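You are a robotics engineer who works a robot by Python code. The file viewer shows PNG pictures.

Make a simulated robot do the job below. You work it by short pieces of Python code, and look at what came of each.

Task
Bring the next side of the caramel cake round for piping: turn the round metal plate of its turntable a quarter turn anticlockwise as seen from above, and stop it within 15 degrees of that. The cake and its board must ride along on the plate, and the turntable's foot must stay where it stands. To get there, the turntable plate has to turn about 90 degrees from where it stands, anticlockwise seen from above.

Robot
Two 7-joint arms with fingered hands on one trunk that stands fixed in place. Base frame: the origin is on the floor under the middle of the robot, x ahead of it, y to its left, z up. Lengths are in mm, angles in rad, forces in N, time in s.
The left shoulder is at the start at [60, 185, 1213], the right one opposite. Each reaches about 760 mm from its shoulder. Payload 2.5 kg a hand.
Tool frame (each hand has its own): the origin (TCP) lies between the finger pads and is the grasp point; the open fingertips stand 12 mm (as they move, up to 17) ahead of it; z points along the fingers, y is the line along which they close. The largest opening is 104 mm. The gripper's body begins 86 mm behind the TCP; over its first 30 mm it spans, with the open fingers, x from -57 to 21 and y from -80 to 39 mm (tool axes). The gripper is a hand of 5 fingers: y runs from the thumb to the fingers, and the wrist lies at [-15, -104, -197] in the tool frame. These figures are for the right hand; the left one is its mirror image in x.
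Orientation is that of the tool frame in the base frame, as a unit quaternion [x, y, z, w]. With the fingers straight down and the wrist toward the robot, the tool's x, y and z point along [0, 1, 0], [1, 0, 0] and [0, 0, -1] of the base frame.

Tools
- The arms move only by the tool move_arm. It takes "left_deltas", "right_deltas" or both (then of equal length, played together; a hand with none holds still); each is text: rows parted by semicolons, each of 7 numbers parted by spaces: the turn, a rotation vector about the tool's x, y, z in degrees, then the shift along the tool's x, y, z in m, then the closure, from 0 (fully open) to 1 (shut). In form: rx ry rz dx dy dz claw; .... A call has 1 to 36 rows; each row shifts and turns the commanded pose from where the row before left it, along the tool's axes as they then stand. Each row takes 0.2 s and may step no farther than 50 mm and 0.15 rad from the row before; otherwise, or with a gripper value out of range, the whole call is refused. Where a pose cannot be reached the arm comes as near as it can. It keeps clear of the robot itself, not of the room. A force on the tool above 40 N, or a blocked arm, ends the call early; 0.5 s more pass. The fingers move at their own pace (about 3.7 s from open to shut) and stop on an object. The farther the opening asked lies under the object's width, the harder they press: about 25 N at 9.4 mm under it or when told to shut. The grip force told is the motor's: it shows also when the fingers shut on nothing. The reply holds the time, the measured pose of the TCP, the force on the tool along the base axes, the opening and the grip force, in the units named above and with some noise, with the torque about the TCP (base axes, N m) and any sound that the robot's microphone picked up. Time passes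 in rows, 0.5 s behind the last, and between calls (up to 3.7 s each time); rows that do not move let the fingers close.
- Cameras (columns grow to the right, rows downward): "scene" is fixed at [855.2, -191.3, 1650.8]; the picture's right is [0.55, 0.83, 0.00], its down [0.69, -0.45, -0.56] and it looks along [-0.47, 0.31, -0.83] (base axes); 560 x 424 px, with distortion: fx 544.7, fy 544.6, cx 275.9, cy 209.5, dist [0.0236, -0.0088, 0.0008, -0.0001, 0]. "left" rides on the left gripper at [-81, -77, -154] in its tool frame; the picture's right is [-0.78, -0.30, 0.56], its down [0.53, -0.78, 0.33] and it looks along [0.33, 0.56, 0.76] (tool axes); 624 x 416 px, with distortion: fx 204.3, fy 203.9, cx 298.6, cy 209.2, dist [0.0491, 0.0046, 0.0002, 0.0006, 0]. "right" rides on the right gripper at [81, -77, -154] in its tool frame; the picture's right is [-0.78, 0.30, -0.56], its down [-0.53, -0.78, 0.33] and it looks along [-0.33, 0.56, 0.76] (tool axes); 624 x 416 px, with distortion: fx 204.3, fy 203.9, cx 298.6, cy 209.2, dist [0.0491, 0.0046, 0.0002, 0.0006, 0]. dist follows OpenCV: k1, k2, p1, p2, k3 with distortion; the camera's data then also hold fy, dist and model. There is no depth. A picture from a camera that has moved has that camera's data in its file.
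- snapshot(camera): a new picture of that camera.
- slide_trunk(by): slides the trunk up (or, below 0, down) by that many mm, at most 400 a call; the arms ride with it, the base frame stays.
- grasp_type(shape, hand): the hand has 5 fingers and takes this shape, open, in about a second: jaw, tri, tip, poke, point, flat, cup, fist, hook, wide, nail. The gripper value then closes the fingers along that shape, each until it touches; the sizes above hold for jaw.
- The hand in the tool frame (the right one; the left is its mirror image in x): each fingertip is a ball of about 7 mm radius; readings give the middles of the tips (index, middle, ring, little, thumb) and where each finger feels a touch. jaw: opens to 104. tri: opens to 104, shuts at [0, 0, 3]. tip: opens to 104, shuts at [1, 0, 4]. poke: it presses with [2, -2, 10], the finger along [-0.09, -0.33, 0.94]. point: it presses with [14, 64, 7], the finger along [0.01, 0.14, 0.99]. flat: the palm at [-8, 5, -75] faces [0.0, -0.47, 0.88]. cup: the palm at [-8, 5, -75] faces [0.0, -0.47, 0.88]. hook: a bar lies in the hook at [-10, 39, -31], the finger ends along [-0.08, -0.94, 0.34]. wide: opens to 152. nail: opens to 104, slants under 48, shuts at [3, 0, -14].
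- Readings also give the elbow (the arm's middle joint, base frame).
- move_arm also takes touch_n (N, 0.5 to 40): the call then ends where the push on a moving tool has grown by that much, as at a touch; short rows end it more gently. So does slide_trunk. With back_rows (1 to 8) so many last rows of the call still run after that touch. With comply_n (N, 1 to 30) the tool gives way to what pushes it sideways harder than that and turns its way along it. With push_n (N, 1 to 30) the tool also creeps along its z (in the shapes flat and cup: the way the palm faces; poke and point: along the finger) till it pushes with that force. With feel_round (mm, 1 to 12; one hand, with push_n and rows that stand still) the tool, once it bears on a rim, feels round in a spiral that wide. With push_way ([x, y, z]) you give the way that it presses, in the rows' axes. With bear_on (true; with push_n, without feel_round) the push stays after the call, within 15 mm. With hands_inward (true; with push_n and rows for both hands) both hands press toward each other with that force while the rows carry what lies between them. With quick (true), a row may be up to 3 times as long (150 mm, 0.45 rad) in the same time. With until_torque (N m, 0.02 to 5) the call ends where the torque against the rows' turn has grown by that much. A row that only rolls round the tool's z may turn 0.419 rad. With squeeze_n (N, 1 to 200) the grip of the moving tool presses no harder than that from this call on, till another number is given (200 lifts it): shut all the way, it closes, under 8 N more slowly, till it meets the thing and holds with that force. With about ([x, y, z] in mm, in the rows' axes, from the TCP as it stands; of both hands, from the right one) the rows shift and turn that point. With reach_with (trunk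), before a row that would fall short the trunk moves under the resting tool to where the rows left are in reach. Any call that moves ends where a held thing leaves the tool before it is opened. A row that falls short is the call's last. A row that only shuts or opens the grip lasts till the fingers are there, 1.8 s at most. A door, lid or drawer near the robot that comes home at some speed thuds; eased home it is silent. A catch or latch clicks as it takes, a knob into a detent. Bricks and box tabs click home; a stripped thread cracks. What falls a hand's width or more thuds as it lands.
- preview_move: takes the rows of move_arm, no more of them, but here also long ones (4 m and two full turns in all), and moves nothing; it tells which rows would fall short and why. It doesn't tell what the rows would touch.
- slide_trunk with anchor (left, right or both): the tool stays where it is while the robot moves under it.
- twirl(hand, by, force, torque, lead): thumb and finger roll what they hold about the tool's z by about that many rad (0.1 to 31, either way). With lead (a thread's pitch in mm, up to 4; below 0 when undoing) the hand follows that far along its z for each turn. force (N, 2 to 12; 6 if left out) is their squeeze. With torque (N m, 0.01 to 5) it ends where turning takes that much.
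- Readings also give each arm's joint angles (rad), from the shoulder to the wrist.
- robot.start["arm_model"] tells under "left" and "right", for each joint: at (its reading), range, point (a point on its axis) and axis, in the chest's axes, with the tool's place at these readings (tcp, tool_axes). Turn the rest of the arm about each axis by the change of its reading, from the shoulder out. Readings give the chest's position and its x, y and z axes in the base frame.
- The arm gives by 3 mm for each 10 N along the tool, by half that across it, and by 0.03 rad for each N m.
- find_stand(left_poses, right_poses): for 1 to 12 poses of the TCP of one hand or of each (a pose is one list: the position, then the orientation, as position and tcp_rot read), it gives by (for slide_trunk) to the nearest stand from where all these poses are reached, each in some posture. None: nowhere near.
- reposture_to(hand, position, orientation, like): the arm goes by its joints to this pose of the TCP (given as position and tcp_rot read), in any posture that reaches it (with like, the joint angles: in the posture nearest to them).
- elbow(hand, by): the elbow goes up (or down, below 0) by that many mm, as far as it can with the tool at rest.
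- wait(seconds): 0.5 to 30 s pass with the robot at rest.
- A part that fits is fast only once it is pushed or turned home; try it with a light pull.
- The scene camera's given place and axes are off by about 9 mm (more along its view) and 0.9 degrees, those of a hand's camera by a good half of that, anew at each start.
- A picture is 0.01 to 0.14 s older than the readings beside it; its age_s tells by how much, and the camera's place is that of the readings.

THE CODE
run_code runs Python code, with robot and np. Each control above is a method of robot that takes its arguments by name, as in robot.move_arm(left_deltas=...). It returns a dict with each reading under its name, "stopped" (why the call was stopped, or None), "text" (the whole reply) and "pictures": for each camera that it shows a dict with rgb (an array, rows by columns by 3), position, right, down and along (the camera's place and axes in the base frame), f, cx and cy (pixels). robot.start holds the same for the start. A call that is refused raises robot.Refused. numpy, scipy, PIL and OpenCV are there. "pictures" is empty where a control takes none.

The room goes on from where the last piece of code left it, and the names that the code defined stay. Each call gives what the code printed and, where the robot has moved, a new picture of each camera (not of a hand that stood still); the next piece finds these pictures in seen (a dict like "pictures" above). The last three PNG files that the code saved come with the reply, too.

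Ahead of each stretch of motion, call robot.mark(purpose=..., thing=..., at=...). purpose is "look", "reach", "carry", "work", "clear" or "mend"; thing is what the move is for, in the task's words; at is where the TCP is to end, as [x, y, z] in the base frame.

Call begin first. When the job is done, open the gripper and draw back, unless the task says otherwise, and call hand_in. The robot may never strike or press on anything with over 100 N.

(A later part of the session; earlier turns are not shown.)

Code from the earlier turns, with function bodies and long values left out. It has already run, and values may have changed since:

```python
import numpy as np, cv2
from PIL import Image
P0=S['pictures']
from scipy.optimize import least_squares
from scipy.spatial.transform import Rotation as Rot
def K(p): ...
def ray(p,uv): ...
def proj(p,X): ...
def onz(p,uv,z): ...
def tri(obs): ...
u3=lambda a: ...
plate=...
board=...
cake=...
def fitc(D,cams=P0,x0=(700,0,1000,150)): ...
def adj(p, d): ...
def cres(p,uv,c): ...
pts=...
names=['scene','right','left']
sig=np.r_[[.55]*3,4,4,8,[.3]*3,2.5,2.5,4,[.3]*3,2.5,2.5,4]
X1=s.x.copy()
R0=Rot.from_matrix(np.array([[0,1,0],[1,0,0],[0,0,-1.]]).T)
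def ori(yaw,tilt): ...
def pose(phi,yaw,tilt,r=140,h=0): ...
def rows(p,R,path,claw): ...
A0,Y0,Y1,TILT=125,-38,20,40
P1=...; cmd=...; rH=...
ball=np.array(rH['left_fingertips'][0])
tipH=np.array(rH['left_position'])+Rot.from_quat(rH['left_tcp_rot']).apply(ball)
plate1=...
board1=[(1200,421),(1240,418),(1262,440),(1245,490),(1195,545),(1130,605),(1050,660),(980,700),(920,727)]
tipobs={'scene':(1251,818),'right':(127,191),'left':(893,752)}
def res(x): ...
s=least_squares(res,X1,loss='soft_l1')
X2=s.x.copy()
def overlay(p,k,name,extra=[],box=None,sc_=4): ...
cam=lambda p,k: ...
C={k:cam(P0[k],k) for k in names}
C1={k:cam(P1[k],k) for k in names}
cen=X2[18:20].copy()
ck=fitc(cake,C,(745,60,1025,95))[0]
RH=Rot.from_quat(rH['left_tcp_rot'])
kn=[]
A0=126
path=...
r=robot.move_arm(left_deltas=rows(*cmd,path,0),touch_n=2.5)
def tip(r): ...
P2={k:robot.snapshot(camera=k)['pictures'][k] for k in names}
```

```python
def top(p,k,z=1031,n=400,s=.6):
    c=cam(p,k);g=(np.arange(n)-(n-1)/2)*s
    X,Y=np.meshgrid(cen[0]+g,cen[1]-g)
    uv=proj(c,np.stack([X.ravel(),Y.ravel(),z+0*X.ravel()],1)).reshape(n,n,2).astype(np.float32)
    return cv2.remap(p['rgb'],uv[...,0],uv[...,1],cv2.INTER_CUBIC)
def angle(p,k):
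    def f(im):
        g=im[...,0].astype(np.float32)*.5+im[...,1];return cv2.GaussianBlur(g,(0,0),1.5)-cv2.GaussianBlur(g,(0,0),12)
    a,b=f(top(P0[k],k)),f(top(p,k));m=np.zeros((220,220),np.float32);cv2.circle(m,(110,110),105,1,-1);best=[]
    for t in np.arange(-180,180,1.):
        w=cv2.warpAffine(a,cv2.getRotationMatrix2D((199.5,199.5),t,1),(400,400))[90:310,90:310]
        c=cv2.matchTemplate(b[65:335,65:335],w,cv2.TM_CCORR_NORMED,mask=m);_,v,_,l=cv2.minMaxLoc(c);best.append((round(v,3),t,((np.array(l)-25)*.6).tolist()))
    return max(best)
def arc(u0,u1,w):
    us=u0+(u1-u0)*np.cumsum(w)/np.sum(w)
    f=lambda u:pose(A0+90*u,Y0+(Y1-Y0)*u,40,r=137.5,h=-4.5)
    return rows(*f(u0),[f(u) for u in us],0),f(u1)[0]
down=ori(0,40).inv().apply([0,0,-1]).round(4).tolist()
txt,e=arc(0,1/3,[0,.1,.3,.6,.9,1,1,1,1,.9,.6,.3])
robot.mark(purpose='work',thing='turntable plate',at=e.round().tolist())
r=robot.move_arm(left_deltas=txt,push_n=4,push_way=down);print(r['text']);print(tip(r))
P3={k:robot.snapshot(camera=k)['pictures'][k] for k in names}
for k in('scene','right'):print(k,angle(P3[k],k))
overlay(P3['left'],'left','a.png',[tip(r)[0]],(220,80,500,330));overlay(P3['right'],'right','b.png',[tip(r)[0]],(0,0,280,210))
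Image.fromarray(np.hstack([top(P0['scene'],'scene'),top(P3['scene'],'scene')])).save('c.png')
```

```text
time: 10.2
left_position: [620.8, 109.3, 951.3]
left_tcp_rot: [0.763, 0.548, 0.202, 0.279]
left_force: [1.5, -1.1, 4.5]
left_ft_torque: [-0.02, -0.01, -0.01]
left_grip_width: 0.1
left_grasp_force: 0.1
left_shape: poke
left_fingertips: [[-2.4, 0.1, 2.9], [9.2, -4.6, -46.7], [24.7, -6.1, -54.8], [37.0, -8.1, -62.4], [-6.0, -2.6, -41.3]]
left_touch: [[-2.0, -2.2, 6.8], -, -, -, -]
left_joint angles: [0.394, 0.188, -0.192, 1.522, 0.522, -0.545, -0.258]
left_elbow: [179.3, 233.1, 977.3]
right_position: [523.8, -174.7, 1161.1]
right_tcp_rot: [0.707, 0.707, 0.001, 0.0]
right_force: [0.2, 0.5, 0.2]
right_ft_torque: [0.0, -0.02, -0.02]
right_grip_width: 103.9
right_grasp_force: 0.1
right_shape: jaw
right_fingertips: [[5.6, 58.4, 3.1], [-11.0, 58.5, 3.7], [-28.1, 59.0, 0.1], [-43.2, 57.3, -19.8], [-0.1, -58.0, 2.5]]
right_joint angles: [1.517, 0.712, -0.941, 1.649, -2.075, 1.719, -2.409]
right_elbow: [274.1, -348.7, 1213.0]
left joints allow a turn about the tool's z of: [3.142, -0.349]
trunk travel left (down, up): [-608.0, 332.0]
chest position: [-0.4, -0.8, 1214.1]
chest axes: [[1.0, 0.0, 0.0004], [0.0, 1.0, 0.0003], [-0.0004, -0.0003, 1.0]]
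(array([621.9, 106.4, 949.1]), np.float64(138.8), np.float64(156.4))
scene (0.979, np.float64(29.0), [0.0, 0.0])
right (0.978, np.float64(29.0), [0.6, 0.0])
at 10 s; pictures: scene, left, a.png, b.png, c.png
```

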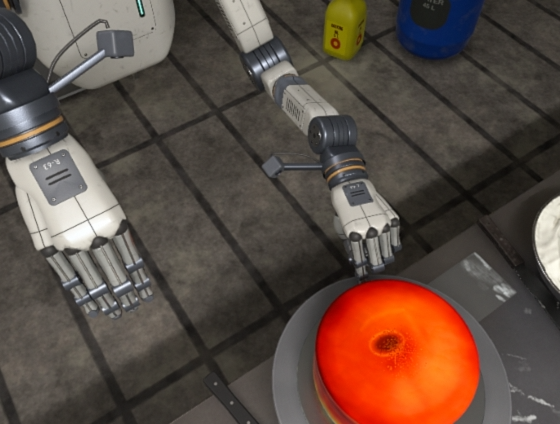

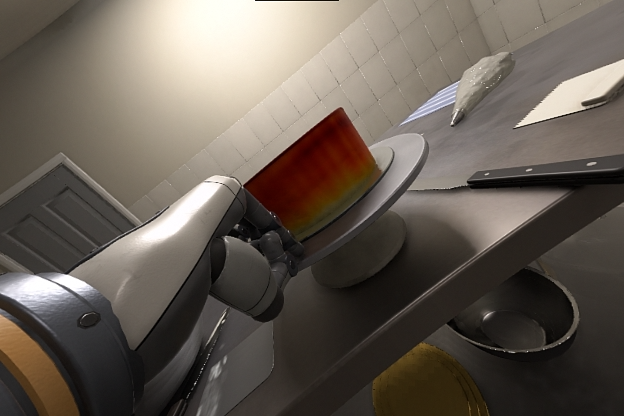

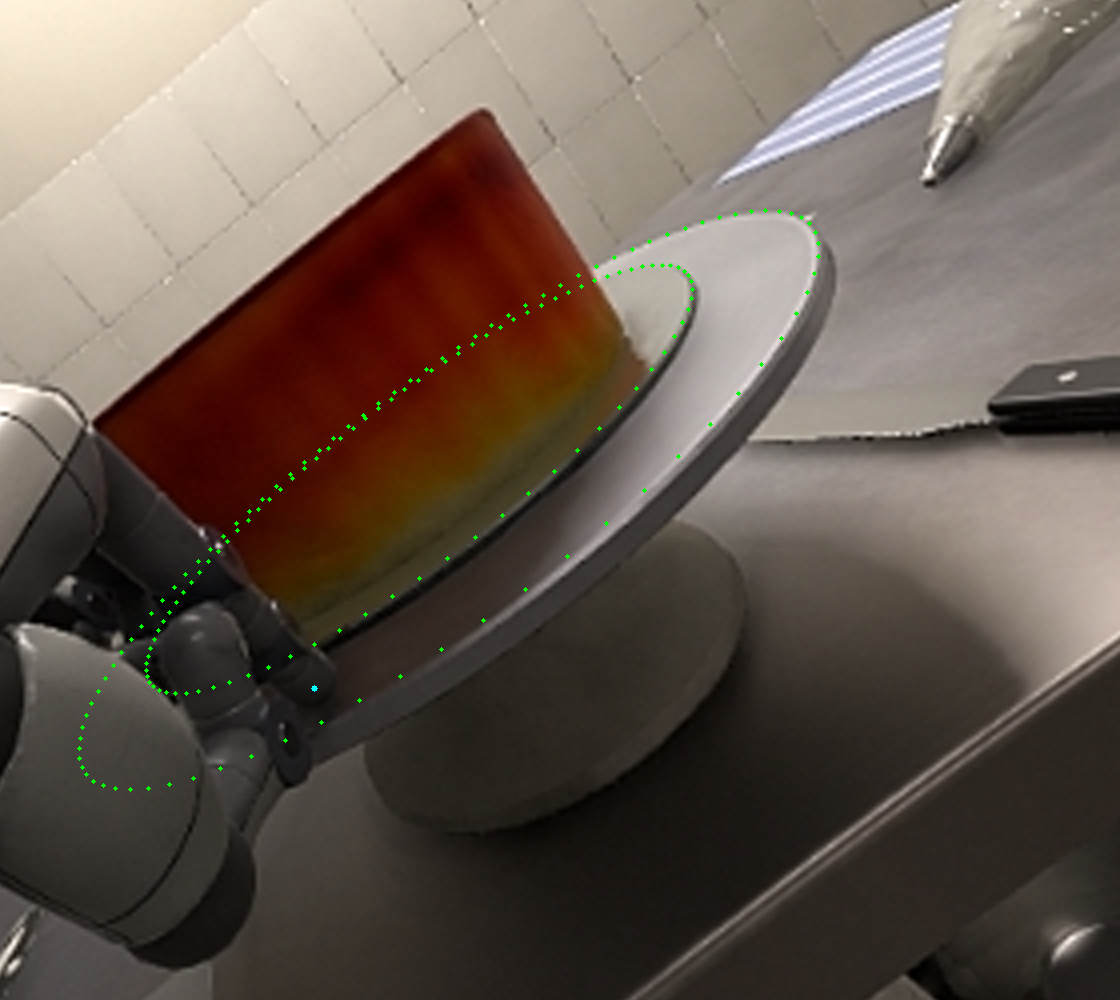

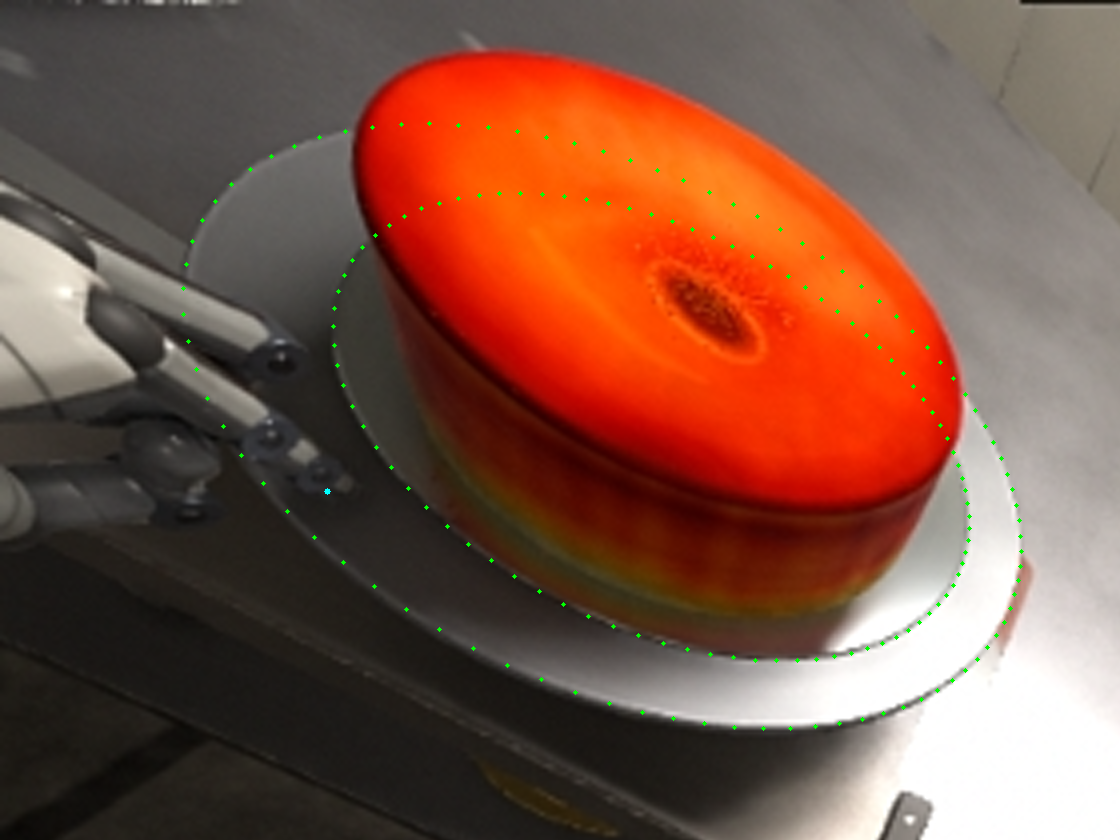

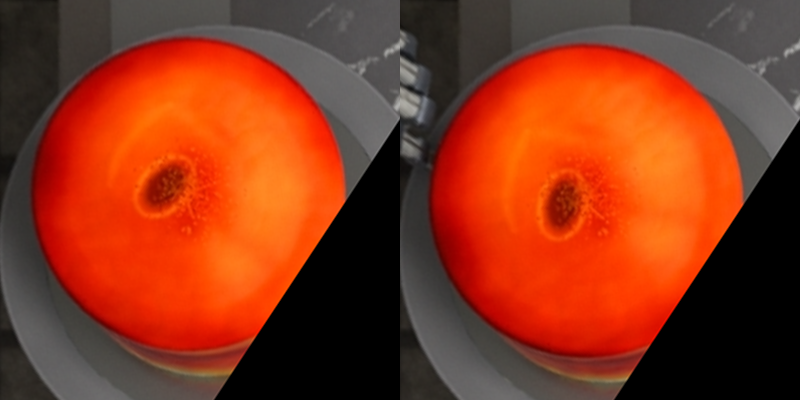

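```python
U1=1/3+62/90
txt,e=arc(1/3,U1,[.15,.4,.7,.9]+[1]*10+[.9,.7,.45,.25,.1])
pv=robot.preview_move(left_deltas=txt)['text'];print(pv)
if pv.startswith('every row'):
    robot.mark(purpose='work',thing='turntable plate',at=e.round().tolist())
    r=robot.move_arm(left_deltas=txt,push_n=4,push_way=down);print(r['text']);print(tip(r))
    P4={k:robot.snapshot(camera=k)['pictures'][k] for k in names}
    for k in('scene','right'):print(k,angle(P4[k],k))
    overlay(P4['left'],'left','a.png',[tip(r)[0]],(220,80,500,330));overlay(P4['right'],'right','b.png',[tip(r)[0]],(0,0,280,210))
    Image.fromarray(np.hstack([top(P0['scene'],'scene'),top(P4['scene'],'scene')])).save('c.png')
```

```text
every row is in reach
left fingertips at the last pose, as now bent (base frame): [[641.0, -34.0, 948.0], [604.0, -37.0, 983.0], [591.0, -25.0, 987.0], [582.0, -15.0, 992.0], [613.0, -49.0, 979.0]]
time: 12.5
left_position: [608.9, 59.3, 953.2]
left_tcp_rot: [0.693, 0.633, 0.232, 0.256]
left_force: [1.0, -0.4, 3.9]
left_ft_torque: [-0.01, -0.02, -0.02]
left_grip_width: 0.1
left_grasp_force: 0.1
left_shape: poke
left_fingertips: [[-1.3, -0.6, 2.8], [9.2, -4.6, -46.7], [24.7, -6.1, -54.8], [37.0, -8.1, -62.4], [-6.0, -2.6, -41.3]]
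left_touch: [[-2.0, -3.3, 6.8], -, -, -, -]
left_joint angles: [0.305, -0.131, -0.199, 1.593, -0.272, -0.578, 0.202]
left_elbow: [159.8, 147.6, 963.1]
left hand out of reach, approached as far as the arm can: row 7 (row 7: the arm would meet the robot's body; short by 2.0 mm and 0.017 rad)
right_position: [523.8, -174.7, 1161.1]
right_tcp_rot: [0.707, 0.707, 0.001, 0.0]
right_force: [0.4, -0.8, 1.2]
right_ft_torque: [-0.05, 0.04, 0.02]
right_grip_width: 103.9
right_grasp_force: 0.0
right_shape: jaw
right_fingertips: [[5.6, 58.4, 3.1], [-11.0, 58.5, 3.7], [-28.1, 59.0, 0.1], [-43.2, 57.3, -19.8], [-0.1, -58.0, 2.5]]
right_joint angles: [1.517, 0.712, -0.941, 1.649, -2.075, 1.719, -2.409]
right_elbow: [274.1, -348.7, 1213.0]
left joints allow a turn about the tool's z of: [3.84, 0.0]
trunk travel left (down, up): [-608.0, 332.0]
chest position: [-0.4, -0.6, 1213.9]
chest axes: [[1.0, 0.0, 0.0004], [0.0, 1.0, 0.0], [-0.0004, 0.0, 1.0]]
(array([610.1,  57.9, 950.7]), np.float64(139.1), np.float64(177.1))
scene (0.978, np.float64(51.0), [0.0, -0.6])
right (0.975, np.float64(50.0), [1.2, -0.6])
at 13 s; pictures: scene, left, a.png, b.png, c.png
```

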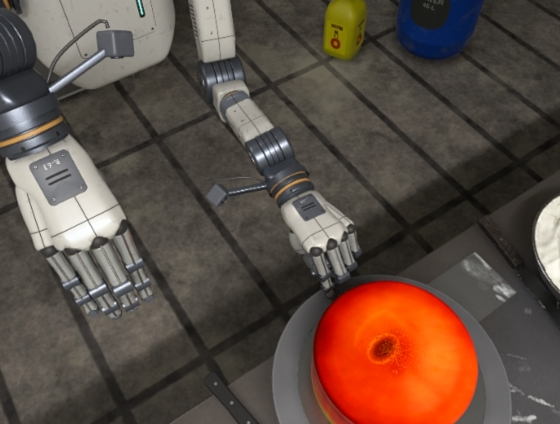

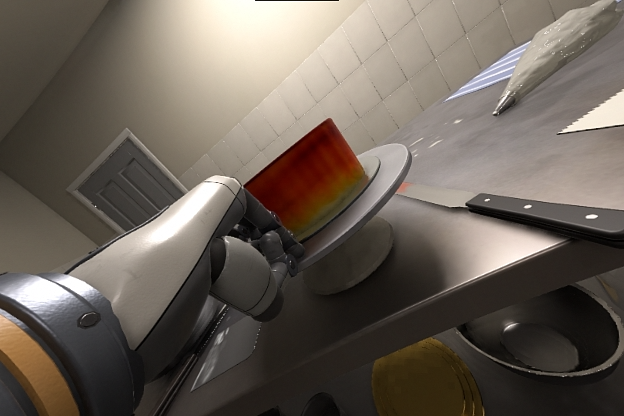

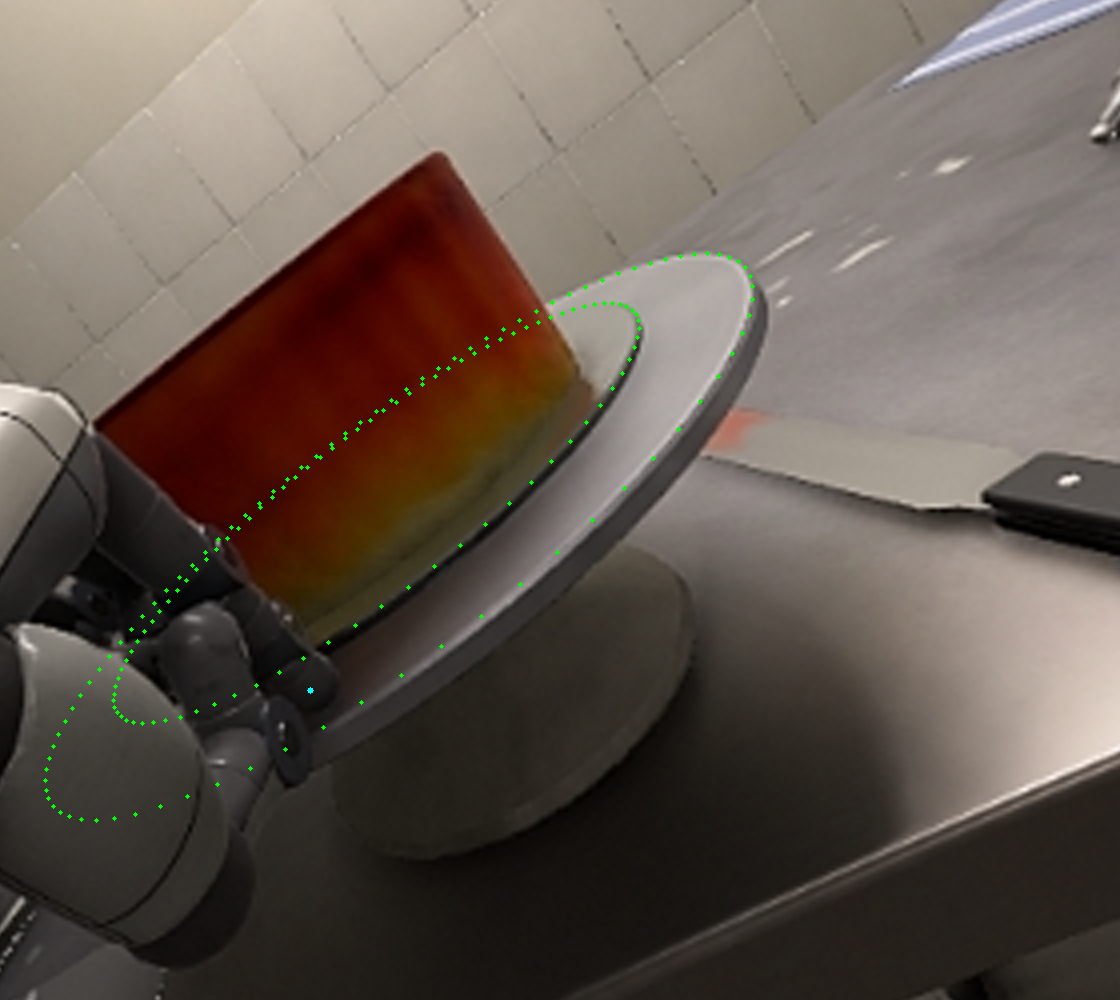

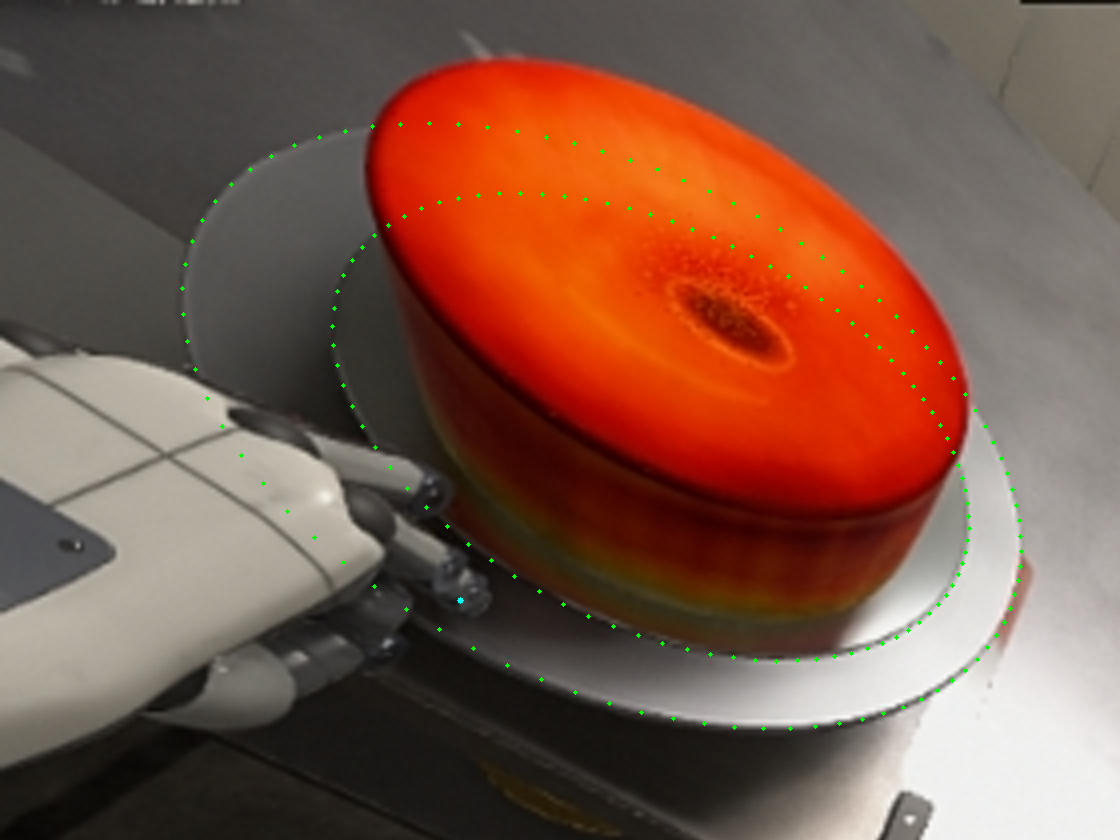

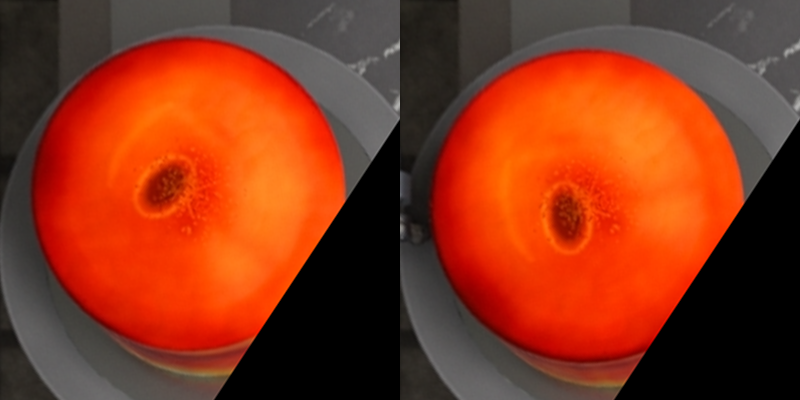

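```python
robot.mark(purpose='work',thing='turntable plate',at=list(r['left_position']))
r=robot.elbow(hand='left',by=80);print(r['text']);print(tip(r))
P5={k:robot.snapshot(camera=k)['pictures'][k] for k in names}
for k in('scene','right'):print(k,angle(P5[k],k))
Rn=Rot.from_quat(r['left_tcp_rot']);print((Rn*R0.inv()).as_euler('ZYX',degrees=True))
```

```text
time: 14.2
left_position: [610.0, 58.6, 953.7]
left_tcp_rot: [0.692, 0.633, 0.233, 0.258]
left_force: [1.7, 0.2, 6.9]
left_ft_torque: [-0.01, 0.0, 0.02]
left_grip_width: 0.1
left_grasp_force: 0.0
left_shape: poke
left_fingertips: [[-4.1, -6.4, 0.9], [9.2, -4.6, -46.7], [24.7, -6.1, -54.8], [37.0, -8.1, -62.4], [-6.0, -2.6, -41.3]]
left_touch: [[-4.6, -6.2, 7.2], -, -, -, -]
left_joint angles: [0.754, 0.473, -1.093, 1.593, -0.393, -0.867, 1.344]
left_elbow: [237.7, 295.0, 1041.6]
right_position: [523.8, -174.4, 1161.2]
right_tcp_rot: [0.707, 0.707, 0.001, 0.0]
right_force: [0.4, 0.0, 0.0]
right_ft_torque: [0.01, 0.0, -0.01]
right_grip_width: 103.9
right_grasp_force: 0.0
right_shape: jaw
right_fingertips: [[5.6, 58.4, 3.1], [-11.0, 58.5, 3.7], [-28.1, 59.0, 0.1], [-43.2, 57.3, -19.8], [-0.1, -58.0, 2.5]]
right_joint angles: [1.513, 0.712, -0.942, 1.651, -2.077, 1.717, -2.407]
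right_elbow: [274.4, -346.3, 1217.3]
trunk travel left (down, up): [-608.0, 332.0]
chest position: [-0.3, -0.7, 1215.1]
chest axes: [[1.0, 0.0, 0.0004], [0.0, 1.0, 0.0], [-0.0004, 0.0, 1.0]]
(array([605.4,  54.9, 948.9]), np.float64(143.8), np.float64(178.4))
scene (0.978, np.float64(51.0), [0.0, -0.6])
right (0.974, np.float64(51.0), [1.2, -0.6])
[ -4.98286404 -40.67634715  -0.31385116]
at 14 s; pictures: scene
```

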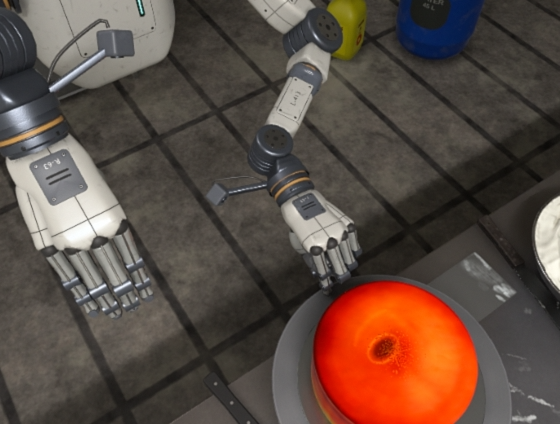

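```python
overlay(P5['left'],'left','a.png',[tip(r)[0]],(220,80,500,330));overlay(P5['right'],'right','b.png',[tip(r)[0]],(0,0,280,210));overlay(P5['scene'],'scene','c.png',[tip(r)[0]],(250,220,540,424))
pn=np.array(r['left_position']);c3=np.r_[cen,0]
w=np.array([.05,.2,.45,.75,1,1,1,1,1,1,.85,.6,.35,.15]);us=np.cumsum(w)/w.sum()
rad=np.r_[(pn-c3)[:2],0];rad/=np.linalg.norm(rad)
path=[(c3+Rot.from_euler('z',39.5*u,degrees=True).apply(pn-c3-2*u*rad),Rot.from_euler('z',22*u,degrees=True)*Rn) for u in us]
txt=rows(pn,Rn,path,0);print(robot.preview_move(left_deltas=txt)['text'])
print([np.linalg.norm((path[-1][0]+path[-1][1].apply(t))[:2]-cen).round() for t in kn+[[30,25,-32],[46,20,-45]]], path[-1][0]+path[-1][1].apply([-81,-77,-154]))
```

```text
every row is in reach
left fingertips at the last pose, as now bent (base frame): [[635.0, -35.0, 945.0], [603.0, -31.0, 982.0], [592.0, -18.0, 986.0], [583.0, -8.0, 991.0], [612.0, -44.0, 978.0]]
[np.float64(131.0), np.float64(153.0), np.float64(132.0), np.float64(144.0)] [ 509.7467025  -153.67887197 1020.64140779]
at 14 s; pictures: scene, a.png, b.png, c.png
```

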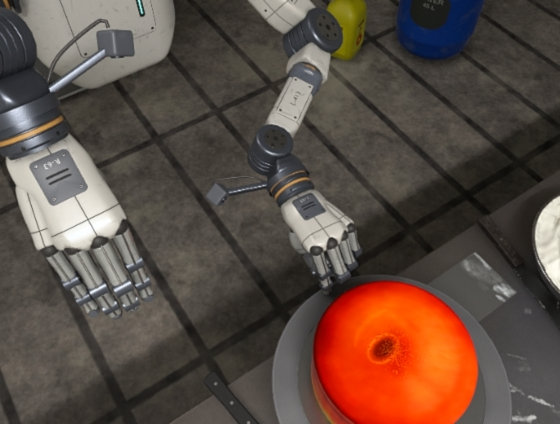

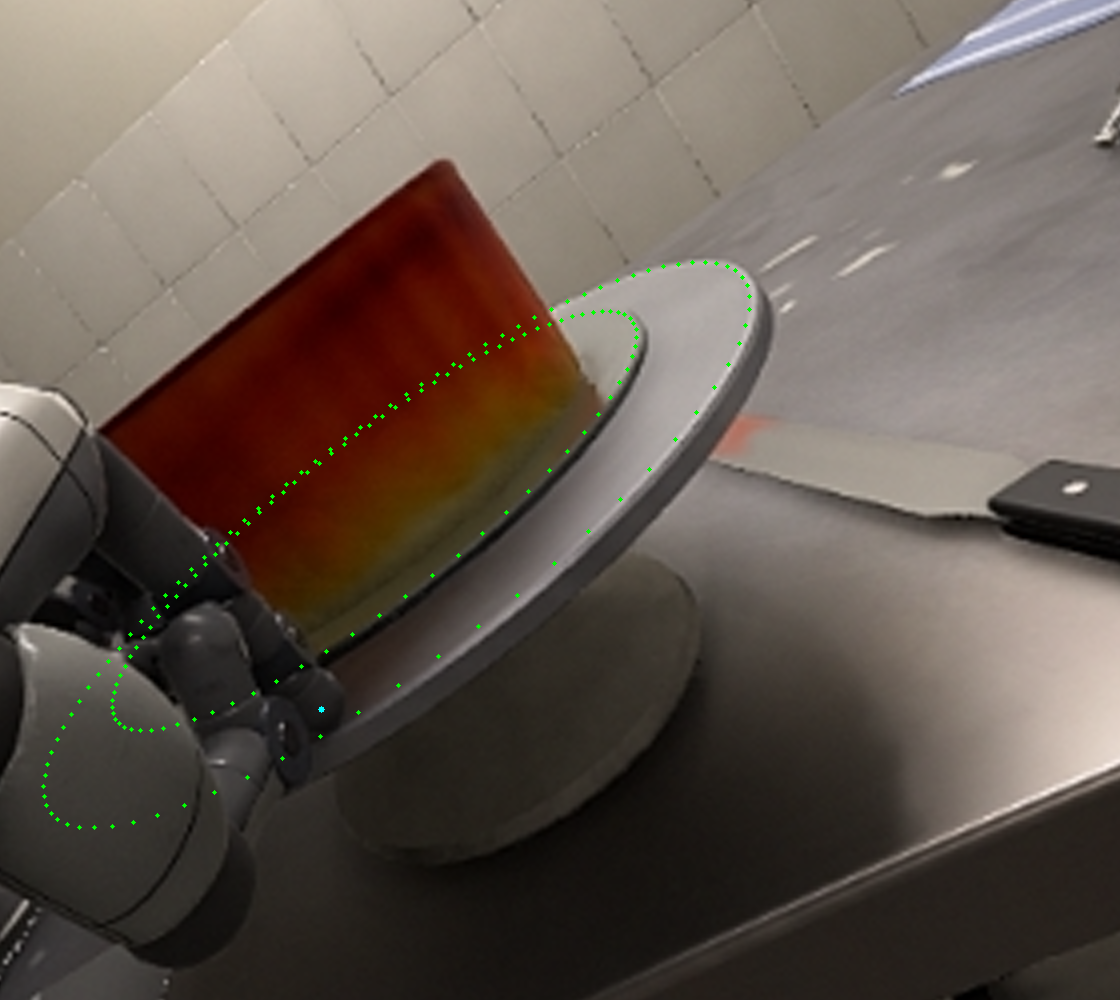

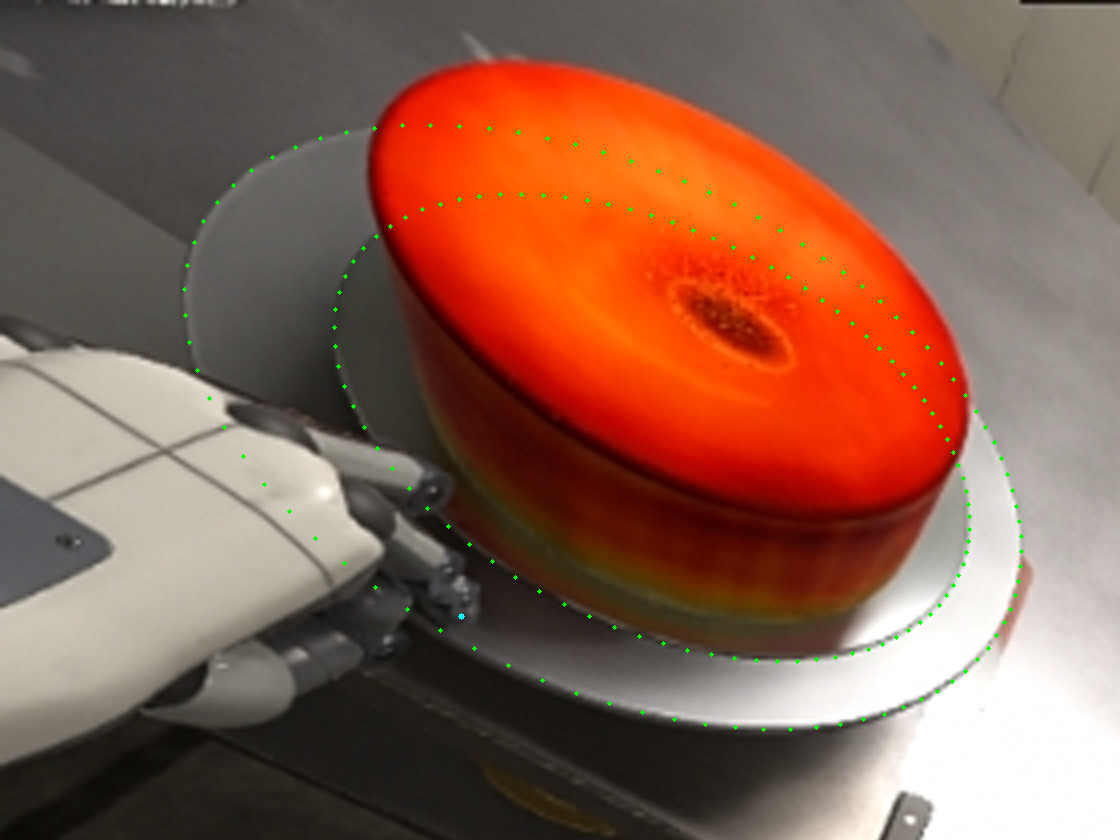

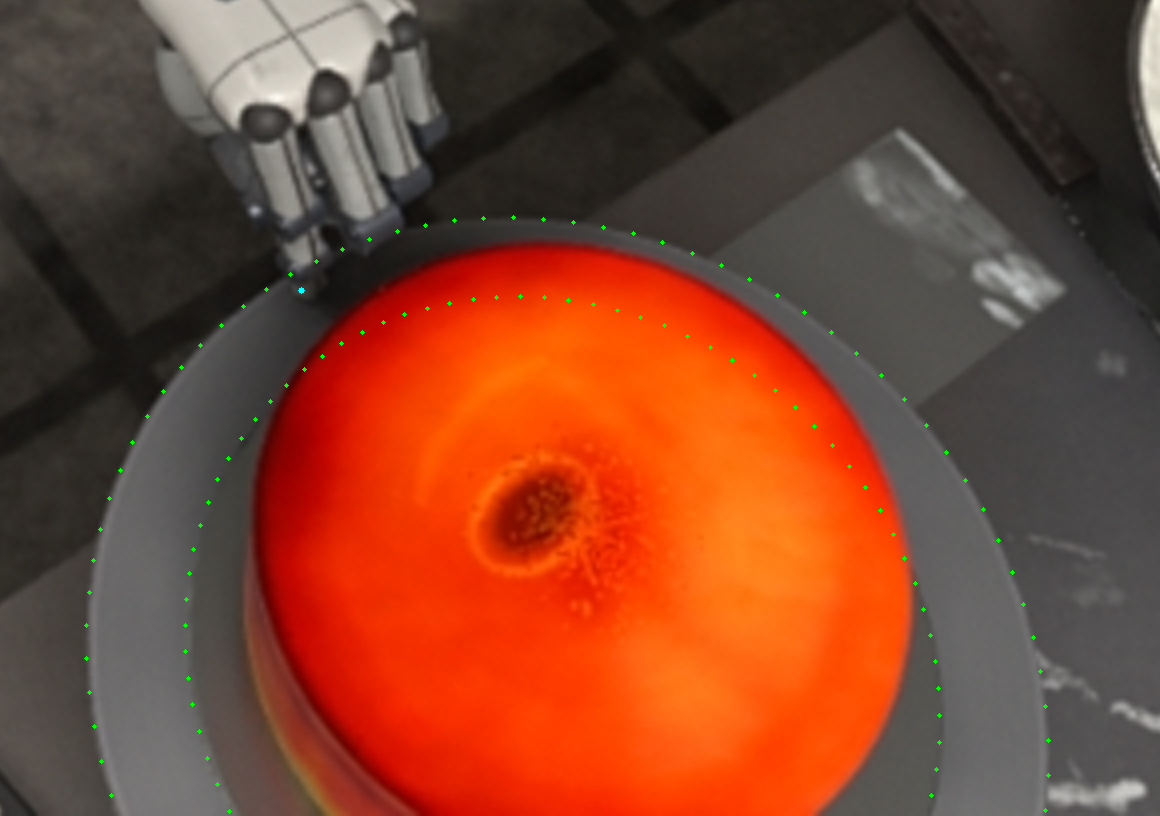

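```python
path=[(c3+Rot.from_euler('z',39.5*u,degrees=True).apply(pn-c3-1*u*rad),Rot.from_euler('z',22*u,degrees=True)*Rn) for u in us]
robot.mark(purpose='work',thing='turntable plate',at=path[-1][0].round().tolist())
r=robot.move_arm(left_deltas=rows(pn,Rn,path,0),push_n=3.5,push_way=down);print(r['text']);print(tip(r))
P6={k:robot.snapshot(camera=k)['pictures'][k] for k in names}
for k in('scene','right'):print(k,angle(P6[k],k))
overlay(P6['left'],'left','a.png',[tip(r)[0]],(220,80,500,330));overlay(P6['scene'],'scene','b.png',[tip(r)[0]],(250,220,540,424))
Image.fromarray(np.hstack([top(P0['scene'],'scene'),top(P6['scene'],'scene')])).save('c.png')
```

```text
time: 17.4
left_position: [636.2, -31.2, 954.6]
left_tcp_rot: [0.559, 0.753, 0.278, 0.206]
left_force: [-1.1, -0.7, 4.3]
left_ft_torque: [-0.05, 0.0, -0.04]
left_grip_width: 0.1
left_grasp_force: 0.0
left_shape: poke
left_fingertips: [[-4.1, -6.4, 0.9], [9.2, -4.6, -46.7], [24.7, -6.1, -54.8], [37.0, -8.1, -62.4], [-6.0, -2.6, -41.3]]
left_touch: [[-5.1, -6.9, 5.7], -, -, -, -]
left_joint angles: [0.874, -0.159, -1.08, 0.953, -0.658, -1.232, 1.492]
left_elbow: [265.9, 124.9, 1049.7]
right_position: [523.7, -174.5, 1161.2]
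right_tcp_rot: [0.707, 0.707, 0.001, 0.0]
right_force: [-0.2, 0.8, 0.0]
right_ft_torque: [0.01, 0.01, 0.03]
right_grip_width: 103.9
right_grasp_force: 0.1
right_shape: jaw
right_fingertips: [[5.6, 58.4, 3.1], [-11.0, 58.5, 3.7], [-28.1, 59.0, 0.1], [-43.2, 57.3, -19.8], [-0.1, -58.0, 2.5]]
right_joint angles: [1.513, 0.712, -0.942, 1.651, -2.077, 1.717, -2.407]
right_elbow: [274.4, -346.3, 1217.3]
left joints allow a turn about the tool's z of: [2.269, -0.175]
trunk travel left (down, up): [-608.0, 332.0]
chest position: [-0.3, -0.7, 1215.0]
chest axes: [[1.0, 0.0, 0.0005], [0.0, 1.0, 0.0], [-0.0005, 0.0, 1.0]]
(array([633.3, -36.4, 949.8]), np.float64(144.9), np.float64(217.0))
scene (0.977, np.float64(90.0), [-0.6, -0.6])
right (0.972, np.float64(89.0), [1.2, -1.2])
at 17 s; pictures: scene, left, a.png, b.png, c.png
```

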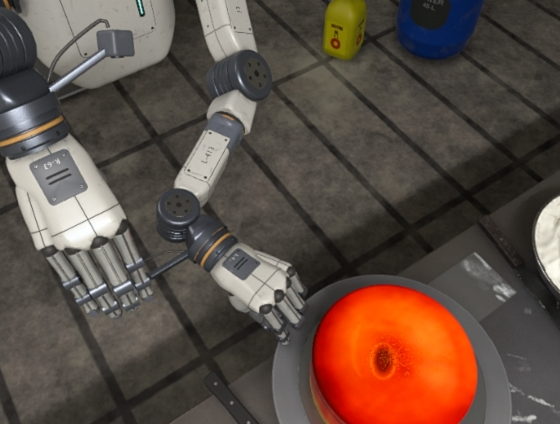

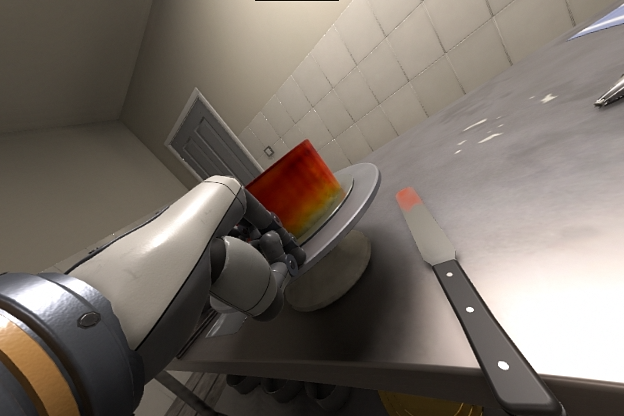

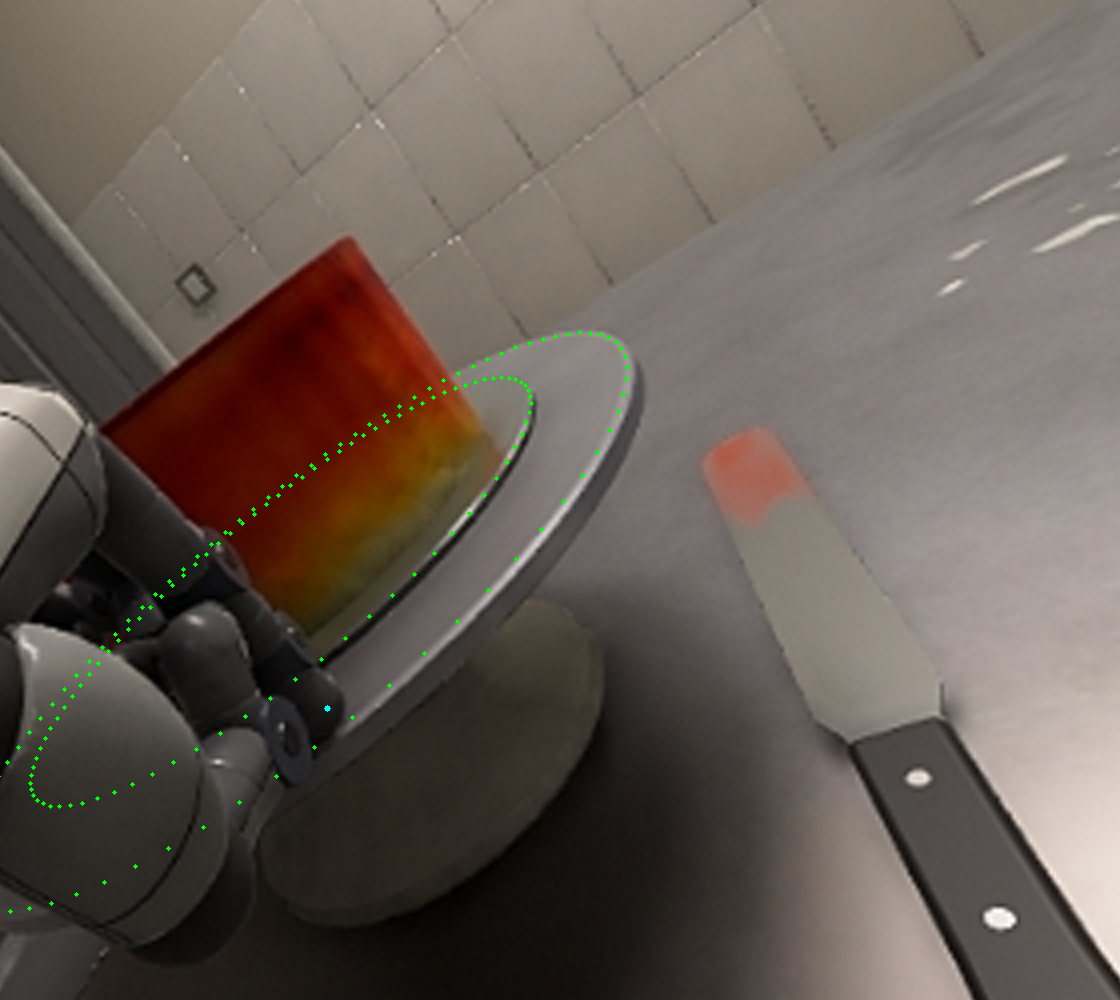

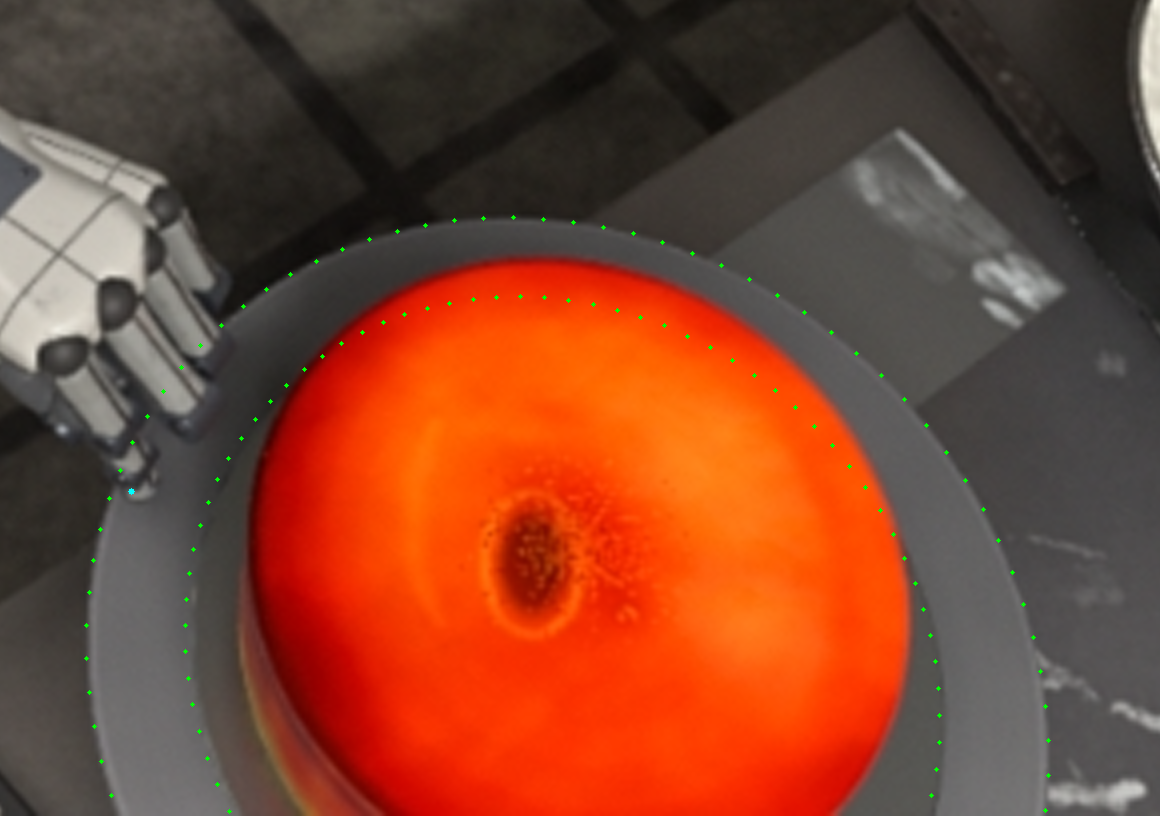

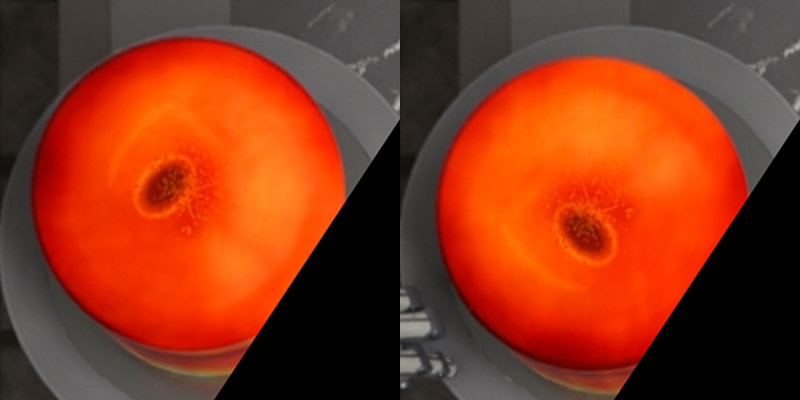

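```python
pn=np.array(r['left_position']);Rn=Rot.from_quat(r['left_tcp_rot'])
path=[(pn+[0,0,h],Rn) for h in (1.5,4,8,14)]
a=path[-1][0];b=a+[-70,-10,50];e=np.array([500,120,1050.])
w=np.array([.4,.7,1,1,1,1,.9,.7,.45,.2]);us=np.cumsum(w)/w.sum()
path+=[((1-u)**2*a+2*u*(1-u)*b+u*u*e,Rot.from_euler('z',-22*u*u,degrees=True)*Rn) for u in us]
print([min(np.linalg.norm((p_+R_.apply(t))[:2]-cen) for t in kn+[[30,25,-32],[46,20,-45]]).round() for p_,R_ in path])
txt=rows(pn,Rn,path,0);pv=robot.preview_move(left_deltas=txt)['text'];print(pv)
if pv.startswith('every row'):
    robot.mark(purpose='clear',thing='turntable plate',at=e.tolist())
    r=robot.move_arm(left_deltas=txt);print(r['text'])
    P7={k:robot.snapshot(camera=k)['pictures'][k] for k in names}
    for k in('scene','right'):print(k,angle(P7[k],k))
    overlay(P7['right'],'right','b.png',[],(0,0,330,260))
    Image.fromarray(np.hstack([P0['scene']['rgb'],P7['scene']['rgb']])).save('c.png')
```

```text
[np.float64(133.0), np.float64(133.0), np.float64(133.0), np.float64(133.0), np.float64(140.0), np.float64(151.0), np.float64(165.0), np.float64(178.0), np.float64(192.0), np.float64(207.0), np.float64(225.0), np.float64(241.0), np.float64(253.0), np.float64(259.0)]
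every row is in reach
left fingertips at the last pose, as now bent (base frame): [[496.0, 117.0, 1045.0], [469.0, 132.0, 1083.0], [463.0, 149.0, 1087.0], [459.0, 161.0, 1092.0], [472.0, 117.0, 1079.0]]
time: 20.6
left_position: [501.3, 121.0, 1049.7]
left_tcp_rot: [0.693, 0.634, 0.232, 0.253]
left_force: [0.8, 0.0, 0.1]
left_ft_torque: [0.01, 0.01, -0.01]
left_grip_width: 0.1
left_grasp_force: 0.2
left_shape: poke
left_fingertips: [[-3.1, -0.4, 2.9], [9.2, -4.6, -46.7], [24.7, -6.1, -54.8], [37.0, -8.1, -62.4], [-6.0, -2.6, -41.3]]
left_joint angles: [0.864, 0.942, -1.148, 2.307, -0.117, -1.208, 1.337]
left_elbow: [197.9, 395.2, 1106.2]
right_position: [524.1, -174.5, 1161.0]
right_tcp_rot: [0.707, 0.707, 0.001, 0.0]
right_force: [-0.6, -0.3, 0.1]
right_ft_torque: [0.02, 0.05, 0.04]
right_grip_width: 103.9
right_grasp_force: 0.1
right_shape: jaw
right_fingertips: [[5.6, 58.4, 3.1], [-11.0, 58.5, 3.7], [-28.1, 59.0, 0.1], [-43.2, 57.3, -19.8], [-0.1, -58.0, 2.5]]
right_joint angles: [1.515, 0.712, -0.941, 1.649, -2.075, 1.719, -2.409]
right_elbow: [274.1, -347.3, 1213.9]
left joints allow a turn about the tool's z of: [1.047, -1.571]
trunk travel left (down, up): [-609.0, 331.0]
chest position: [0.8, -0.8, 1213.4]
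chest axes: [[1.0, 0.0, 0.0001], [0.0, 1.0, 0.0], [-0.0001, 0.0, 1.0]]
scene (0.977, np.float64(90.0), [-0.6, -0.6])
right (0.97, np.float64(89.0), [1.2, -1.2])
at 21 s; pictures: scene, left, b.png, c.png
```

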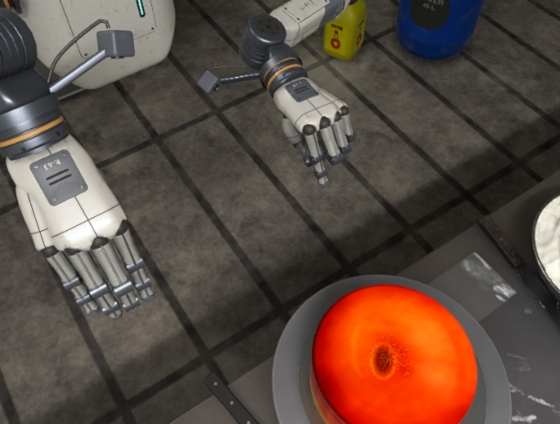

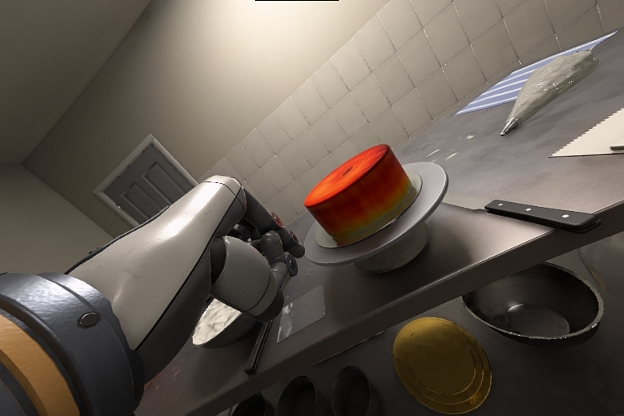

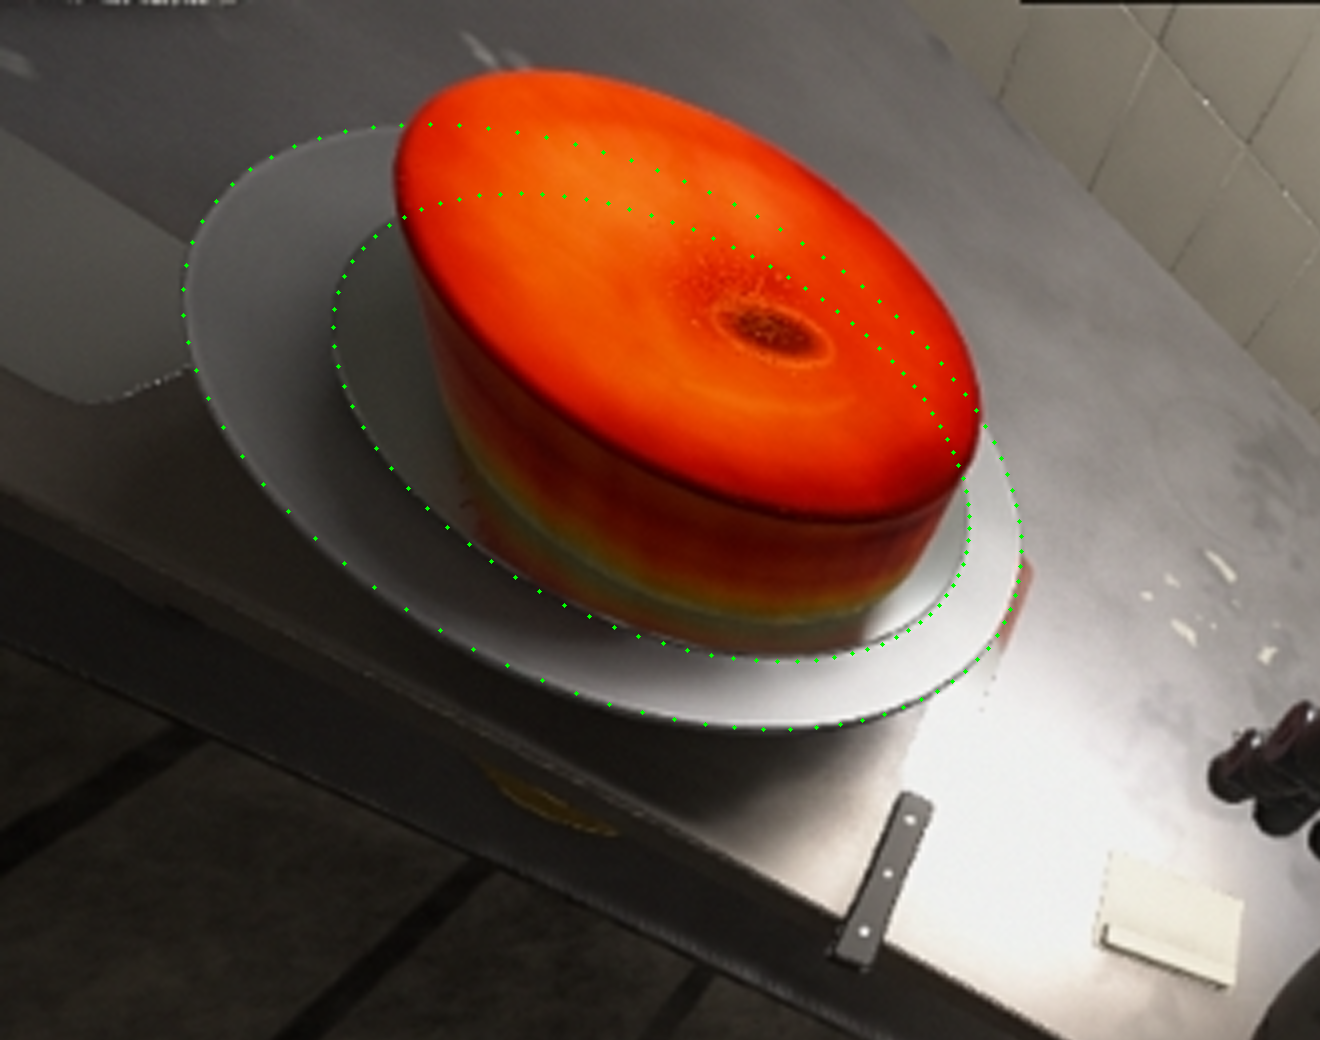

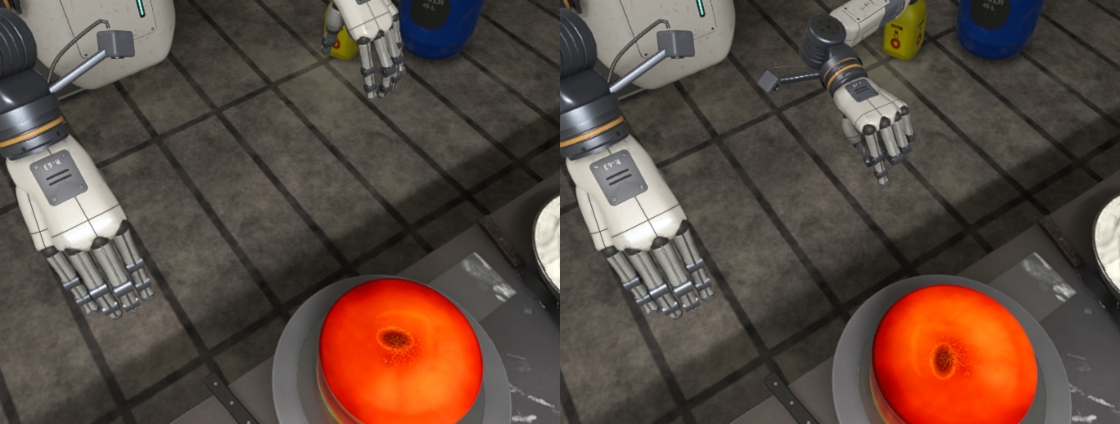

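```python
robot.mark(purpose='clear',thing='turntable plate',at=e.tolist())
r=robot.grasp_type(shape='jaw',hand='left');print(r['time'],r['left_grip_width'],r['left_force'],r['stopped'])
for k in('scene','right'):print(k,angle(robot.snapshot(camera=k)['pictures'][k],k))
```

```text
21.5 95.0 [0.3, 0.7, 1.1] None
scene (0.977, np.float64(90.0), [-0.6, -0.6])
right (0.971, np.float64(89.0), [1.2, -1.2])
at 22 s; pictures: scene, left
```

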